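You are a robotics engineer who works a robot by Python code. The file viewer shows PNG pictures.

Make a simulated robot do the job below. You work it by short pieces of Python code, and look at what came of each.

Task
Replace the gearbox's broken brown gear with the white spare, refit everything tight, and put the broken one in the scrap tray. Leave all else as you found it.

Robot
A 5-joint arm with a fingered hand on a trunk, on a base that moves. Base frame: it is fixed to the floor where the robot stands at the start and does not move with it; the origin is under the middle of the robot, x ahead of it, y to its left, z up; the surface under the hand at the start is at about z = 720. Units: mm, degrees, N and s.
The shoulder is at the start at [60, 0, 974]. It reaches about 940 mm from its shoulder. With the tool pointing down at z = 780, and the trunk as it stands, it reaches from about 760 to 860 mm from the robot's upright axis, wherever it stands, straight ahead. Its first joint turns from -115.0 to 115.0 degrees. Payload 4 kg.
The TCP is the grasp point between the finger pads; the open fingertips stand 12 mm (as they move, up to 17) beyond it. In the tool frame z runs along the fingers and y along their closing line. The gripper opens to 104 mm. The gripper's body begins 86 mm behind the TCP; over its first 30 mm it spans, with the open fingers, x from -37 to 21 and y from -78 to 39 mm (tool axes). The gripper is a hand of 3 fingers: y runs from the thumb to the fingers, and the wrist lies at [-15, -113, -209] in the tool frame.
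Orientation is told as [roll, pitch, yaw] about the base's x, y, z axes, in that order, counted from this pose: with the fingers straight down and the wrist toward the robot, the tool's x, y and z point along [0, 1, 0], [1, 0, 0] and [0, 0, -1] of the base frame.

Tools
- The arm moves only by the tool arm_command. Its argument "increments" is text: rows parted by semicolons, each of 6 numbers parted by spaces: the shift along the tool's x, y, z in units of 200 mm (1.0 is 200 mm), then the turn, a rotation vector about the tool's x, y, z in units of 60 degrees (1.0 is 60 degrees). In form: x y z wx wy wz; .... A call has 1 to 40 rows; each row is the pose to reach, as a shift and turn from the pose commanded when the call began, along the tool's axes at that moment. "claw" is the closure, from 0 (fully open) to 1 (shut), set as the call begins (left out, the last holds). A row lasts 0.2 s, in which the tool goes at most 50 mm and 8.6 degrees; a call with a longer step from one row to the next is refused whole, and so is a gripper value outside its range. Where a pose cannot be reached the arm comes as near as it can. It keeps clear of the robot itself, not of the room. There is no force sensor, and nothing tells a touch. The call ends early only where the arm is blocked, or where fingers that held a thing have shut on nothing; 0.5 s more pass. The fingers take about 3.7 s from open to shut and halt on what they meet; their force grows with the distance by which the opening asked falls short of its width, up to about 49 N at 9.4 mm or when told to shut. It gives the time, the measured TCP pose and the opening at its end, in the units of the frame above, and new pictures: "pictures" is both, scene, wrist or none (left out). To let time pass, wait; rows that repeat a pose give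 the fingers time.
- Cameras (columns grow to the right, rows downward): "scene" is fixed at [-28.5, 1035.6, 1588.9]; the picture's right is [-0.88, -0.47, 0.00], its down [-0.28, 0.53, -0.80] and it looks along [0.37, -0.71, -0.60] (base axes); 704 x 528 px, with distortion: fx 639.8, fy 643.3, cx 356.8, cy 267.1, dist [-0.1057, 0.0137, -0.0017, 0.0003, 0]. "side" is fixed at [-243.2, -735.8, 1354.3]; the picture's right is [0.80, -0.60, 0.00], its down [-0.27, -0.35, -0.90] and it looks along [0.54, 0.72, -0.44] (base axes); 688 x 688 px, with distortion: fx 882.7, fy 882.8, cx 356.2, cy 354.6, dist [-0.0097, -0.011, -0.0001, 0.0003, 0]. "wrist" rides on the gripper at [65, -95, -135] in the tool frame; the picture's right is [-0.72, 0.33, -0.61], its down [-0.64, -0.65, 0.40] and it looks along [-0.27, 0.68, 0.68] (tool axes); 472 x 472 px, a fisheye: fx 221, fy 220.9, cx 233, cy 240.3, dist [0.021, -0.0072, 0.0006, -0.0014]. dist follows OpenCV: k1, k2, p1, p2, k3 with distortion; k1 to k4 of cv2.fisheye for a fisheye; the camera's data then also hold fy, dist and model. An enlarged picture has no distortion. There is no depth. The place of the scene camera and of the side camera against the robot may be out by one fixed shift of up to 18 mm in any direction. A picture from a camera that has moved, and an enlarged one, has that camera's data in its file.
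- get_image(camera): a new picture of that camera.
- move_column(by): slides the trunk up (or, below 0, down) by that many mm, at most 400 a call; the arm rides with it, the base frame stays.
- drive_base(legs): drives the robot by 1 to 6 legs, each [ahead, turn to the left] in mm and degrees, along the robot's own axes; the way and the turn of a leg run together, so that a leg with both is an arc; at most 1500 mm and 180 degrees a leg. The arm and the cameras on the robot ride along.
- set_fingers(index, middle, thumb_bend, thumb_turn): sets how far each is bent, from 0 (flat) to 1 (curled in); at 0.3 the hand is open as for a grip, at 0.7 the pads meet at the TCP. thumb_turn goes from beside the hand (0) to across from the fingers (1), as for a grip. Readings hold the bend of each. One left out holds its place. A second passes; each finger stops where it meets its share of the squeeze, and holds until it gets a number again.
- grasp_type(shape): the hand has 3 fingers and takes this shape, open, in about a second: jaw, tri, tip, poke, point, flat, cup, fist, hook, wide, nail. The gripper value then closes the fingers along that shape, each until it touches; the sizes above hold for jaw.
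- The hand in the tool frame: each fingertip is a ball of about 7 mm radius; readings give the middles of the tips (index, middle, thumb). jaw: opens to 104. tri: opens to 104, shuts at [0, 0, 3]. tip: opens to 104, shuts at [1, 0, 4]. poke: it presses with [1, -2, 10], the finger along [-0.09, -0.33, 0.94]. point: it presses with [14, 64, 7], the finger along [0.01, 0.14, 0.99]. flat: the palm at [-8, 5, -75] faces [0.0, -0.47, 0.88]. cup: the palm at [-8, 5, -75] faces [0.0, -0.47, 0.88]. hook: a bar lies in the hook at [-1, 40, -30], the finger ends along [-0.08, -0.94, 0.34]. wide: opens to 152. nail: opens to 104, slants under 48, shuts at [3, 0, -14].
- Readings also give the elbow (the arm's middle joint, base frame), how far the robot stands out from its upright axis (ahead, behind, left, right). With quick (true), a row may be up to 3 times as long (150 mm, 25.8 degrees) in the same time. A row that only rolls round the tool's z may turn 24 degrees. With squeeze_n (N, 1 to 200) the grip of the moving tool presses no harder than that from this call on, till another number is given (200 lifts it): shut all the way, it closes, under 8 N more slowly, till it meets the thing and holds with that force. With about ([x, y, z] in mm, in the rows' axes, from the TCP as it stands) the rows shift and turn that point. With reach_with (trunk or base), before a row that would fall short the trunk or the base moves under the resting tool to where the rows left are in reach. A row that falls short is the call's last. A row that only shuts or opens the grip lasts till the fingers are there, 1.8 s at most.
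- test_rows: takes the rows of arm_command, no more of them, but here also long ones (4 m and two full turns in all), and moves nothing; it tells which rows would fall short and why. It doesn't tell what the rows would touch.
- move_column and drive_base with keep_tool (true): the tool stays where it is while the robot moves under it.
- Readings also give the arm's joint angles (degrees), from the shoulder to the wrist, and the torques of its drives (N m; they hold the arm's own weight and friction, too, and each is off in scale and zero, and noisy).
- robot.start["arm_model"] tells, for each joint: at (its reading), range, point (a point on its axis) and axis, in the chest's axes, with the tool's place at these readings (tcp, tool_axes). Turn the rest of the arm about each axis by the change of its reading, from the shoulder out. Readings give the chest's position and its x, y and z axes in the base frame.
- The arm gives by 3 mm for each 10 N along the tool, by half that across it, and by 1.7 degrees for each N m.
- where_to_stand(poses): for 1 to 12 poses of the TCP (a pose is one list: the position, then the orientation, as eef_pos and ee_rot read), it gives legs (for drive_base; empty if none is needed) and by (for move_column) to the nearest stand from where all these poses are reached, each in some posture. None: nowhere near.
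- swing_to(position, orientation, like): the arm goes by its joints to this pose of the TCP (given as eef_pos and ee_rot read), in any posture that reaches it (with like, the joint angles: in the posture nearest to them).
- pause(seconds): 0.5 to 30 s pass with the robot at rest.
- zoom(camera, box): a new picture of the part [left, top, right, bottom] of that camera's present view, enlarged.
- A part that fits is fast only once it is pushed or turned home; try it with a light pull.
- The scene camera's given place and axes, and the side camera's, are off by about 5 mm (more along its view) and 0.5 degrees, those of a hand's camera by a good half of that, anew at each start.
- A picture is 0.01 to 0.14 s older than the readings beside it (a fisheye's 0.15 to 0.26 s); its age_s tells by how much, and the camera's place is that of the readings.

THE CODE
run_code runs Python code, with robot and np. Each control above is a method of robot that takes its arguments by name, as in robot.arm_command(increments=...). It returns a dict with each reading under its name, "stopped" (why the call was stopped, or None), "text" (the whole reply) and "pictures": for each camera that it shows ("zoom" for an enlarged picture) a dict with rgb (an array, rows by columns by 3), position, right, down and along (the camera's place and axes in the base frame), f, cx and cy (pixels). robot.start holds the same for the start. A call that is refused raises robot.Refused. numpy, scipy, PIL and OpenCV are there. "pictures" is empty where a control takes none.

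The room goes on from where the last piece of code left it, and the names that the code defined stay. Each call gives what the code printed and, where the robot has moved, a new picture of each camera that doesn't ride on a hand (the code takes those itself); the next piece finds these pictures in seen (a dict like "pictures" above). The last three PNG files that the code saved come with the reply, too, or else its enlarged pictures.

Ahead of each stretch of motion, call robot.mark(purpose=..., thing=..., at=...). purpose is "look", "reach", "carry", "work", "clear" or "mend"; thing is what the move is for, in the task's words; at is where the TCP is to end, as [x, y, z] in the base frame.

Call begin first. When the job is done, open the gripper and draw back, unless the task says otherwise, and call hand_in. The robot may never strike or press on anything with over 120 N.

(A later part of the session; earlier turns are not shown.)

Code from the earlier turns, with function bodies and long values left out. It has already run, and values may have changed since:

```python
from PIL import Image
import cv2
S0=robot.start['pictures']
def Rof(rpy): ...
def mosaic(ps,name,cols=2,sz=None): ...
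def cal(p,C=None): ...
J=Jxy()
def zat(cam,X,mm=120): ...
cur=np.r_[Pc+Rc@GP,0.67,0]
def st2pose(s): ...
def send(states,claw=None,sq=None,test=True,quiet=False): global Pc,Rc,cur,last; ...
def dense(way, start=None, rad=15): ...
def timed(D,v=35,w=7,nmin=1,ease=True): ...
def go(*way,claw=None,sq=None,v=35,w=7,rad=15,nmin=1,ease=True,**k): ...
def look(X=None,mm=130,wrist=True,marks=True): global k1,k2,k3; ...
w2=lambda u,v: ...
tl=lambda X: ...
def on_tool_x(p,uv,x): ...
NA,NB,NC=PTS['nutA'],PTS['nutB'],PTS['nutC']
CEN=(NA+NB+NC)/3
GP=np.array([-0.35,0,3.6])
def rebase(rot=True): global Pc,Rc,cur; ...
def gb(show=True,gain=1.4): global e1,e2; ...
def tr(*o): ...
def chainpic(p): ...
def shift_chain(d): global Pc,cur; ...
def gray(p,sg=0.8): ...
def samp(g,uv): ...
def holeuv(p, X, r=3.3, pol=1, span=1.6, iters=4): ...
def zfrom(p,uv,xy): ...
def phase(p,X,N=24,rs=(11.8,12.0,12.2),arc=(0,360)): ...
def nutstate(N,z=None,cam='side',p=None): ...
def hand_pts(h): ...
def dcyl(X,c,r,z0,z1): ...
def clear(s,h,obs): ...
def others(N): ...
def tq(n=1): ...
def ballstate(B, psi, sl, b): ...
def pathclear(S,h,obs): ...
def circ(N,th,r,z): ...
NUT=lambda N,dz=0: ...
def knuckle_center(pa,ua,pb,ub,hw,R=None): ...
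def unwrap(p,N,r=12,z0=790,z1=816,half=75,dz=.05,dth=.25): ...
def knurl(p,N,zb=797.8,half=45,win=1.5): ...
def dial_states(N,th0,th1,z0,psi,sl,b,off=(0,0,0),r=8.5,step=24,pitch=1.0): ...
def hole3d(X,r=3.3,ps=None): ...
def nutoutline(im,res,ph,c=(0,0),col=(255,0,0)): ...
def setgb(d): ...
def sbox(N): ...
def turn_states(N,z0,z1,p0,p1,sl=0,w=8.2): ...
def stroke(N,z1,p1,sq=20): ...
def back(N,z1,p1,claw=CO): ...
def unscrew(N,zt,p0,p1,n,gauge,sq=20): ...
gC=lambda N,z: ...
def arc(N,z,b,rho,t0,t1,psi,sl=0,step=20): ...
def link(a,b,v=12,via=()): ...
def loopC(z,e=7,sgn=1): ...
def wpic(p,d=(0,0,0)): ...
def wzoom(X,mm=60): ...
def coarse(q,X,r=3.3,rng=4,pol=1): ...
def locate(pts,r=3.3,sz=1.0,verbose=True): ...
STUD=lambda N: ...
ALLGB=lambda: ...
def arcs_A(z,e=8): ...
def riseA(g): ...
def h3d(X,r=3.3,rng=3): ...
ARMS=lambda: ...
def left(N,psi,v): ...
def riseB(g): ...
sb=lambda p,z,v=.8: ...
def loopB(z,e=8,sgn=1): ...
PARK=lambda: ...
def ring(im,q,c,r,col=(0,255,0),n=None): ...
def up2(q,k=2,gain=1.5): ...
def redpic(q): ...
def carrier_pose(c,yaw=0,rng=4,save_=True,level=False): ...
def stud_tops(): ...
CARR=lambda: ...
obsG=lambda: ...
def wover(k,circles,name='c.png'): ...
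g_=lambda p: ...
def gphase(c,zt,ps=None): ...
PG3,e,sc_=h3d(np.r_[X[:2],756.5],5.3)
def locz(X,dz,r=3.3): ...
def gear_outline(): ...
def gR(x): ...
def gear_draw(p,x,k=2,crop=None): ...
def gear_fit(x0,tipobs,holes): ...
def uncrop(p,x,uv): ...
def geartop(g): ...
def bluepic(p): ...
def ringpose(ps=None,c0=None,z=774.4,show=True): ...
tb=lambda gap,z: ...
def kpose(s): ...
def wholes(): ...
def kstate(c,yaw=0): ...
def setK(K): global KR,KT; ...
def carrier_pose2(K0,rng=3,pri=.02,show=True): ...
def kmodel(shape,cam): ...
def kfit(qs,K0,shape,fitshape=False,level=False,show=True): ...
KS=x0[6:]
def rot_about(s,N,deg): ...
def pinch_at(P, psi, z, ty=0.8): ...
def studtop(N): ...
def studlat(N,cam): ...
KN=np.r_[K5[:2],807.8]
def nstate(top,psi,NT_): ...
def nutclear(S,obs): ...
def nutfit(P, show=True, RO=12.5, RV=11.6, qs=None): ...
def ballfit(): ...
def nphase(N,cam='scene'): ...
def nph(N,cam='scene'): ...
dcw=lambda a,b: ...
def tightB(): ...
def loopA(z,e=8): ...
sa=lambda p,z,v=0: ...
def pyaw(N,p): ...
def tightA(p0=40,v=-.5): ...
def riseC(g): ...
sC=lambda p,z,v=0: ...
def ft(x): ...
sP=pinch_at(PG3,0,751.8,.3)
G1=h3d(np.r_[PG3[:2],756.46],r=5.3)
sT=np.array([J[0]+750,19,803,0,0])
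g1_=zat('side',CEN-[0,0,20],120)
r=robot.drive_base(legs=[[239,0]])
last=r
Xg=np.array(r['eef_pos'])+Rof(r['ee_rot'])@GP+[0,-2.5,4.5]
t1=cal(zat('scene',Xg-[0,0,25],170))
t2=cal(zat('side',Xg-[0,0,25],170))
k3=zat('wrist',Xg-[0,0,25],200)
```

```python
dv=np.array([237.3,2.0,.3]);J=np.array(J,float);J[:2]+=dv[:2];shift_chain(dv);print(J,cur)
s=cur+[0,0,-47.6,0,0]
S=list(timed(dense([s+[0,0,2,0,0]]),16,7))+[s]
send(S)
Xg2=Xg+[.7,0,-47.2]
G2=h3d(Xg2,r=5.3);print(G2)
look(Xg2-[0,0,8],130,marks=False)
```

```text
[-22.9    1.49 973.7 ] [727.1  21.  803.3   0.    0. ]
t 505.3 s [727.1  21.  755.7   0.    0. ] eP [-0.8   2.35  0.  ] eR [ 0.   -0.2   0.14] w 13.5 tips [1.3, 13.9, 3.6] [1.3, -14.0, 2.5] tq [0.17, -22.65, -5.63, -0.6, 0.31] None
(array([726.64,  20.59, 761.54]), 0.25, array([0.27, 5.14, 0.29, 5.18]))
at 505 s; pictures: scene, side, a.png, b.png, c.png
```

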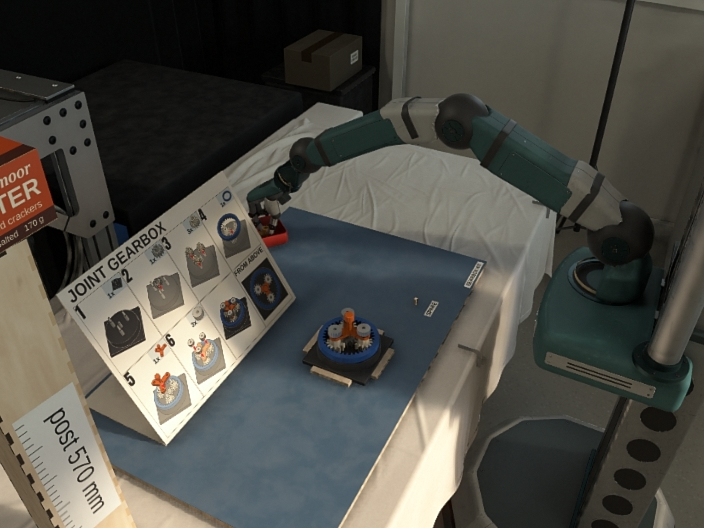

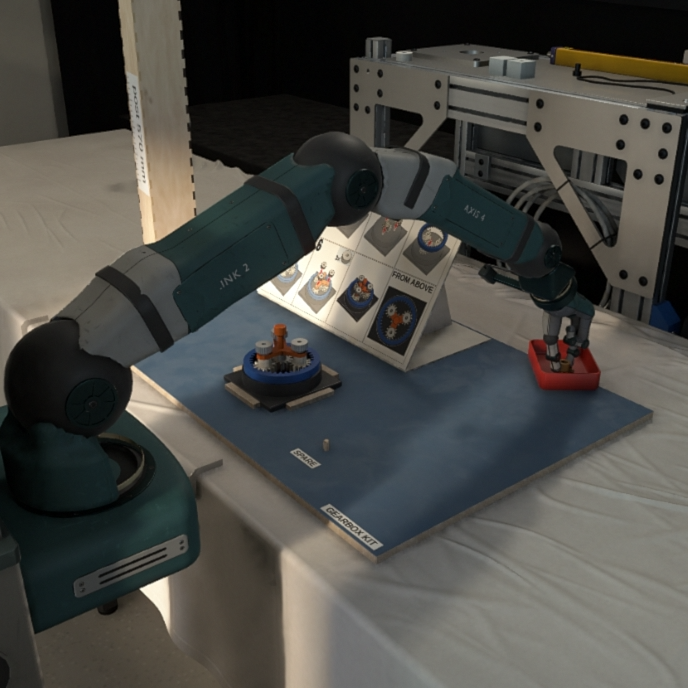

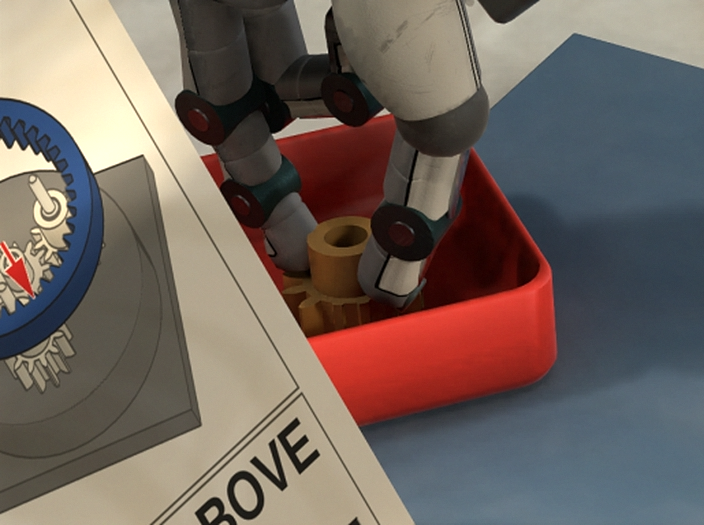

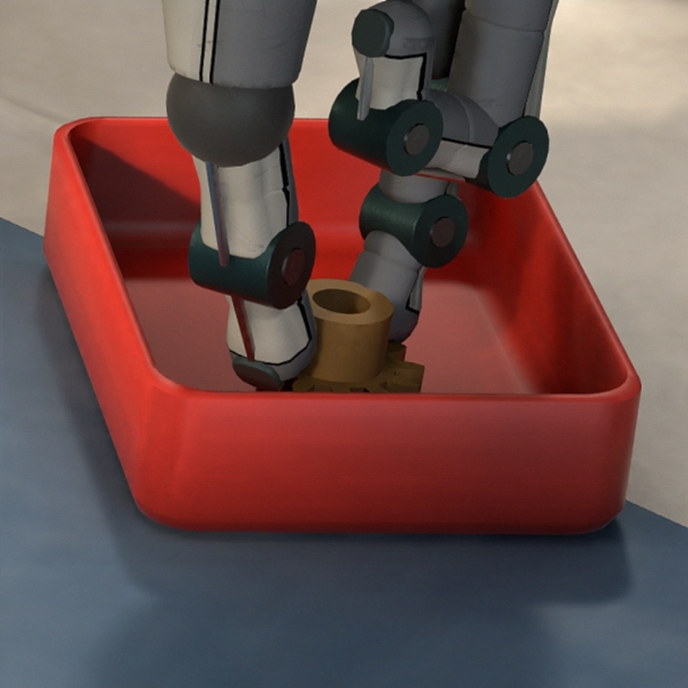

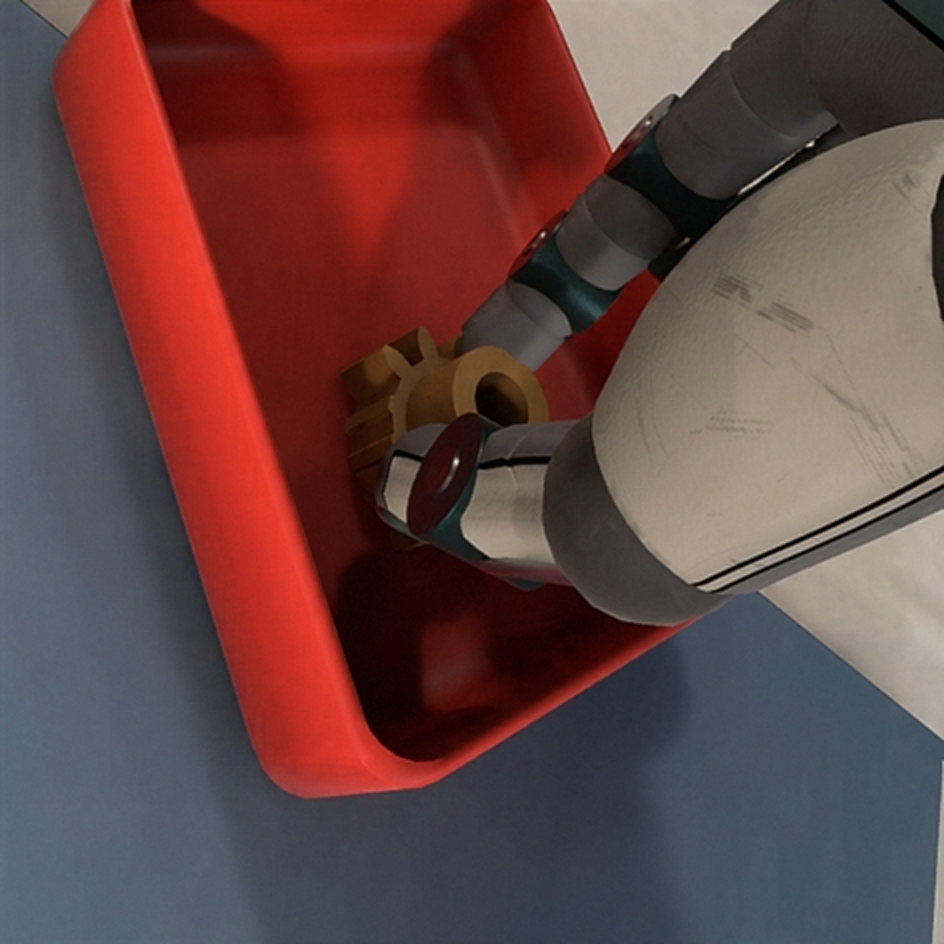

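```python
send([cur+[0,0,-1,0,0],cur+[0,0,-2,0,0]])
print(h3d(G2[0]-[0,0,1.5],r=5.3))
sE=np.array([600,0,900,0,0.])
robot.mark(purpose='clear',thing='broken brown gear',at=[600,0,903.6])
send([cur.copy()],claw=.71)
S=list(timed(dense([cur+[0,0,70,0,0],sE],rad=30),30,7))
k=next(i for i,s in enumerate(S) if s[2]>795)+1
send(S[:k])
send(list(timed(dense([sE]),32,7)),claw=0.3)
G3=h3d(G2[0]-[0,0,2],r=5.3,rng=5);print(G3)
t1=cal(zat('scene',[728,22,755],190));t2=cal(zat('side',[728,22,755],190))
Image.fromarray(np.clip(t1['rgb']*1.4,0,255).astype(np.uint8)).save('a.png');Image.fromarray(np.clip(t2['rgb']*1.4,0,255).astype(np.uint8)).save('b.png')
p3=zat('side',CEN-[0,0,30],190);Image.fromarray(np.clip(p3['rgb']*1.4,0,255).astype(np.uint8)).save('c.png')
```

```text
t 506.2 s [727.1  21.  753.7   0.    0. ] eP [-0.7   2.35  2.  ] eR [ 0.   -0.3   0.24] w 11.8 tips [0.0, 14.7, 3.7] [0.2, -14.8, 2.8] tq [0.23, -20.21, -4.76, -0.4, 0.31] None
(array([726.92,  20.28, 761.49]), 0.25, array([0.27, 5.16, 0.27, 5.16]))
t 507.6 s [727.1  21.  753.7   0.    0. ] eP [-0.4   2.25 -1.1 ] eR [ 0.1  -0.1   0.24] w 29.4 tips [-0.1, 22.7, 4.3] [0.9, -22.9, 3.2] tq [-0.07, -23.72, -6.42, -0.81, 0.3] None
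t 508.7 s [725.12  20.67 809.14   0.     0.  ] eP [-1.31  0.98 -1.44] eR [ 0.1  -0.1   0.27] w 29.1 tips [-0.1, 22.7, 4.3] [0.9, -22.9, 3.2] tq [-0.33, -23.04, -6.99, -0.69, 0.24] None
t 510.6 s [600.   0. 900.   0.   0.] eP [-1.01  1.75 -1.7 ] eR [ 0.19 -0.21 -0.1 ] w 75.6 tips [0.3, 42.7, 4.6] [-0.4, -45.5, 3.5] tq [0.51, -16.9, -6.38, -0.79, 0.31] None
(array([726.37,  20.47, 760.73]), 0.2, array([0.3 , 5.29, 0.3 , 5.3 ]))
at 511 s; pictures: scene, side, a.png, b.png, c.png
```

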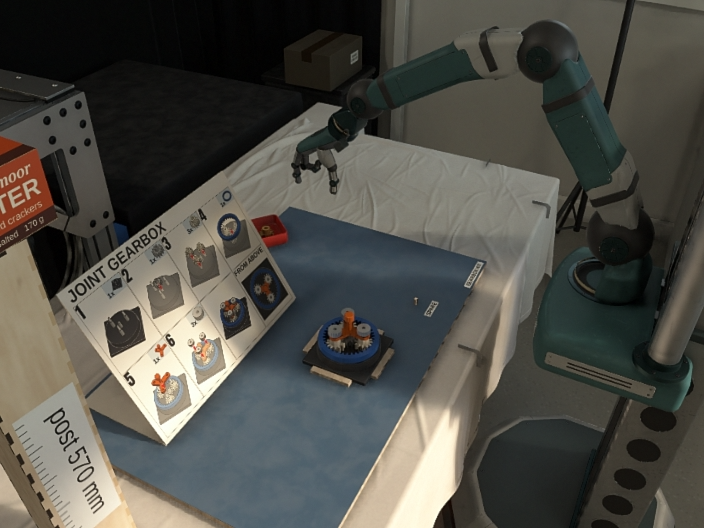

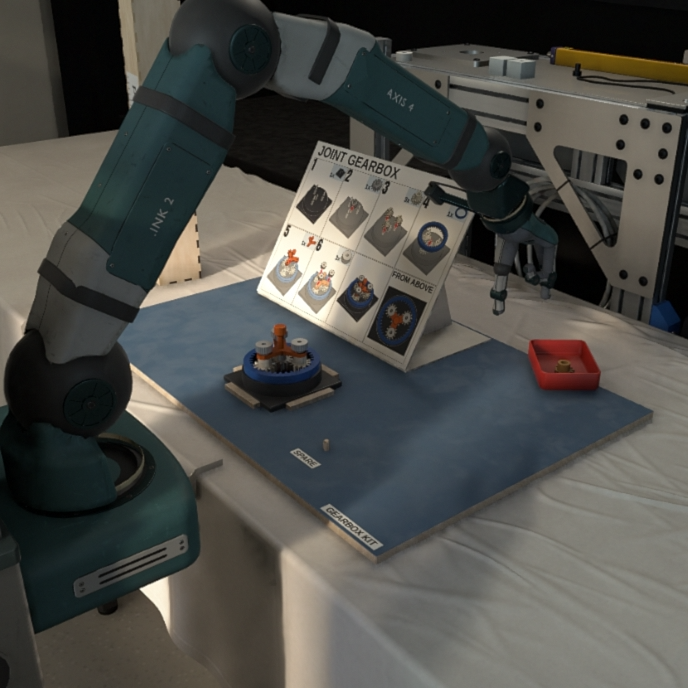

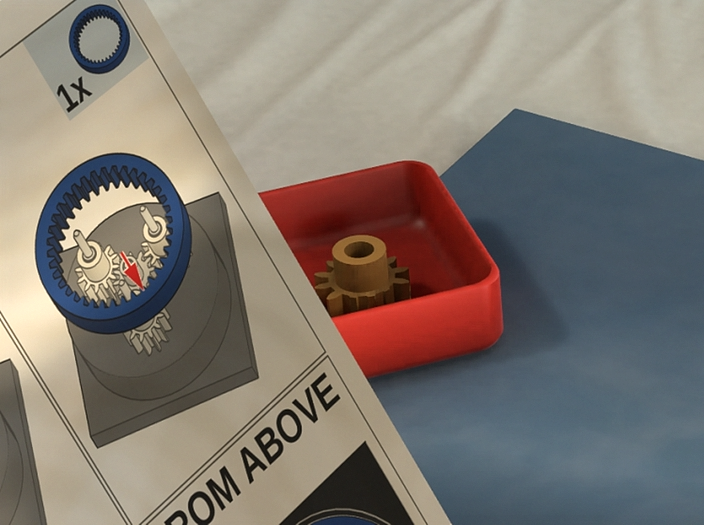

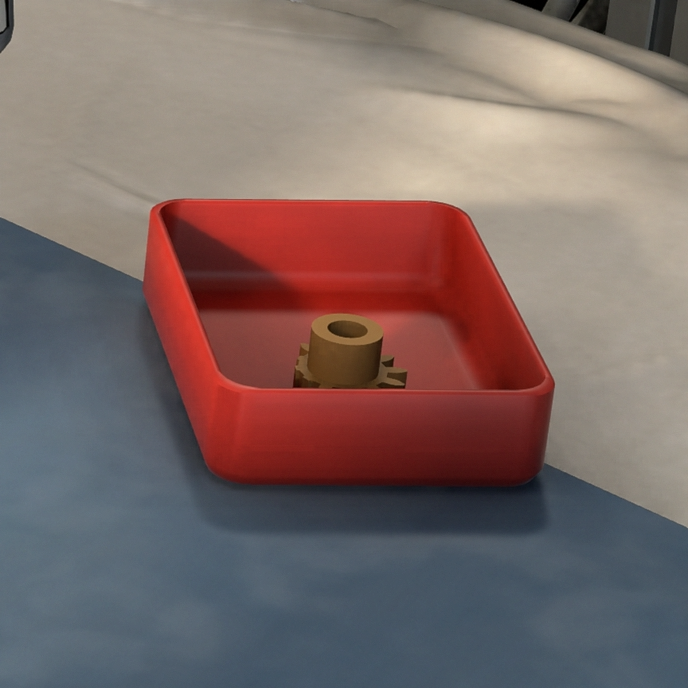

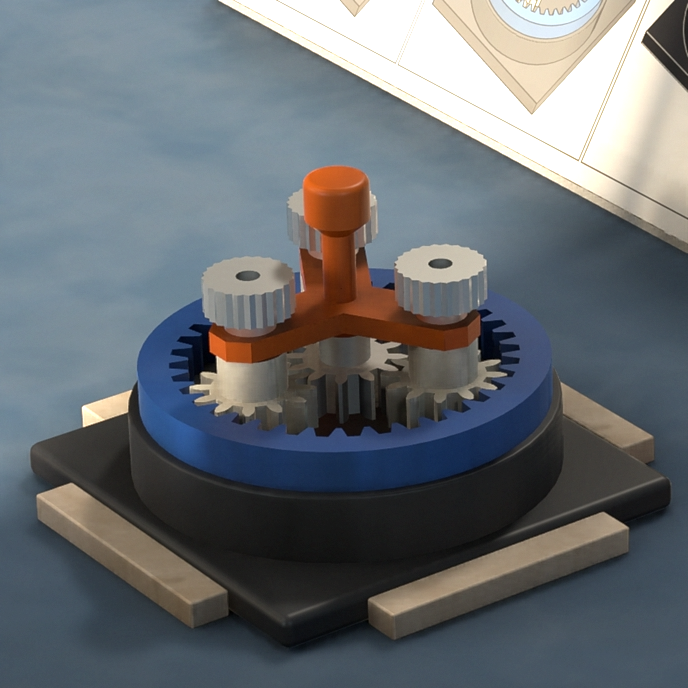

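```python
nph(NA,'side');nph(NB);nph(NC,'side');print(ringpose(show=False))
now={c:robot.get_image(camera=c)['pictures'][c] for c in('scene','side')}
mosaic([S0['scene'],now['scene'],S0['side'],now['side']],'a.png')
```

```text
side outline phase 14.7 (0.026) knurl (797.63, 11.3, 5.8) hole dz 0.02 lat -0.11 r 3.30
    scene outline phase 11.5 (0.038) knurl (797.51, 8.1, 2.6) hole dz -0.08 lat 0.03 r 3.31
    side outline phase 3.7 (0.041) knurl (797.68, 7.5, 0.9) hole dz 0.01 lat -0.10 r 3.30
ring [[-0.    0.2   4.75  9.49]
 [-0.   -0.35  4.67  7.85]]
[-0.   -0.08]
at 511 s; pictures: a.png
```

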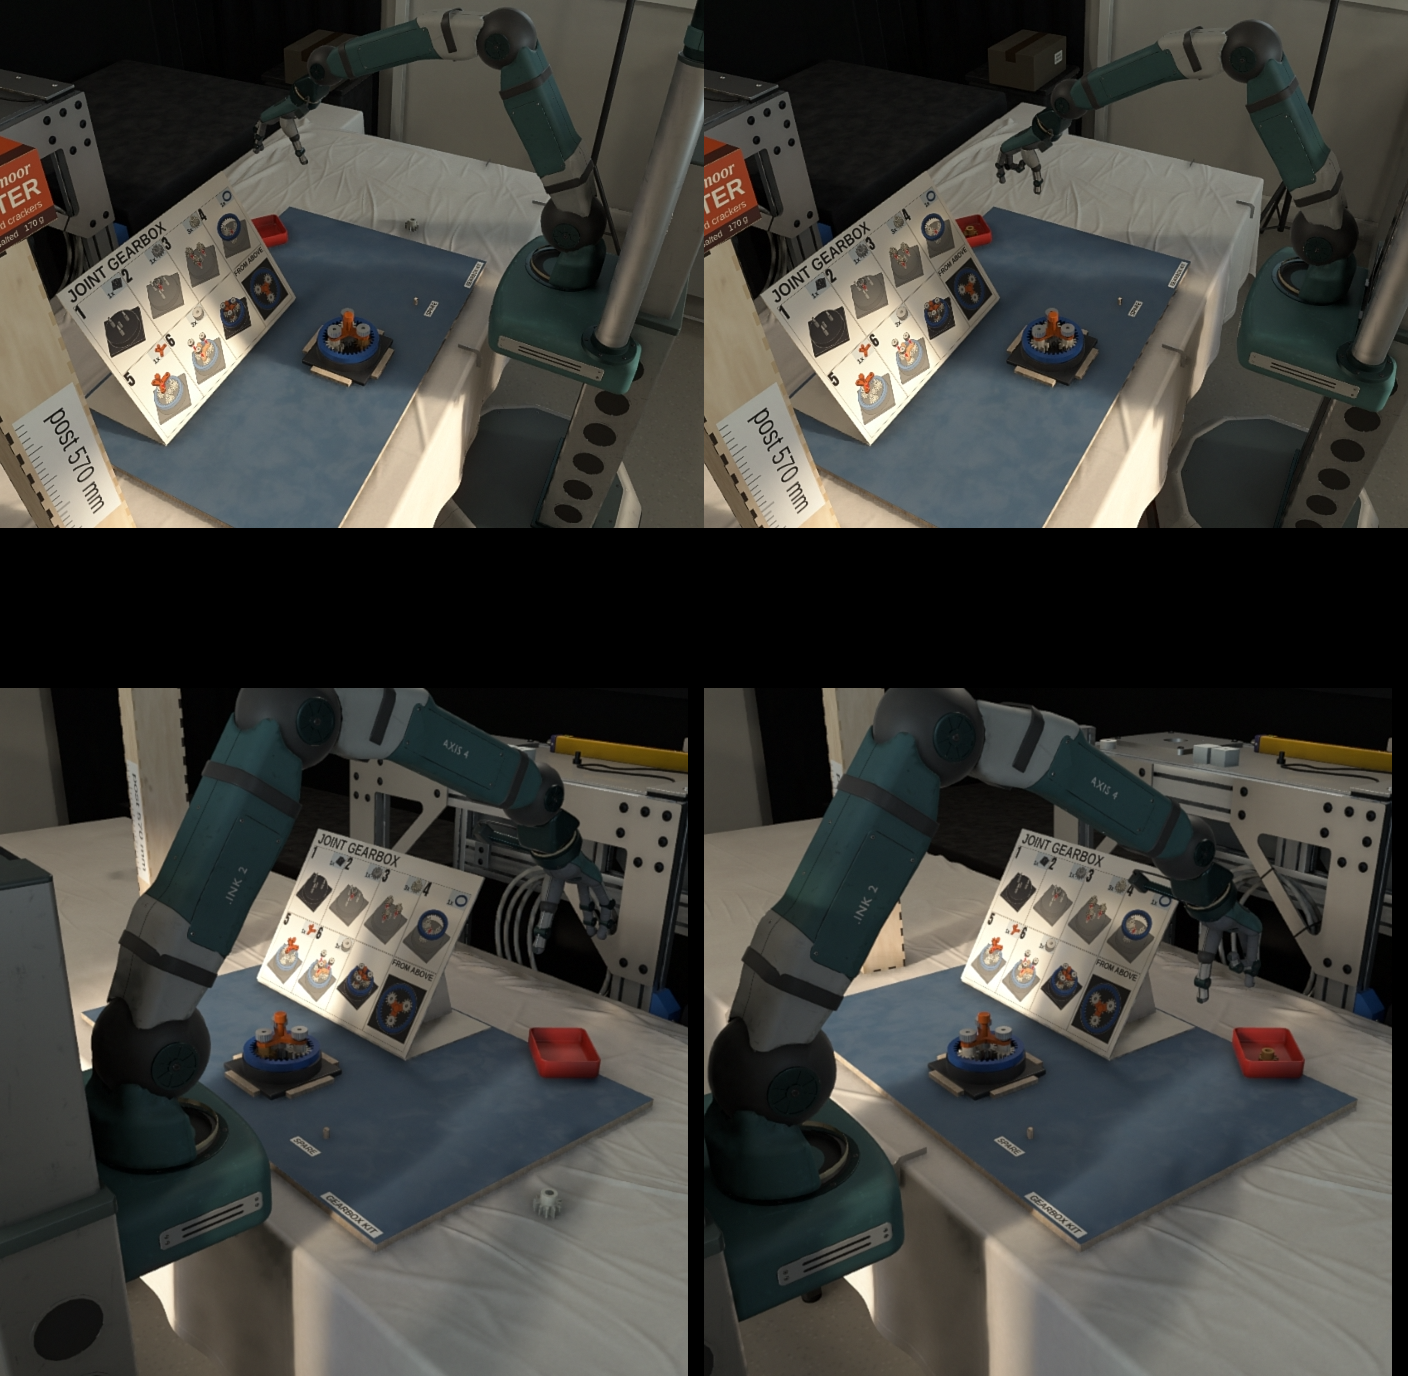

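Request:
hand_in()

```text
Handed in.
```

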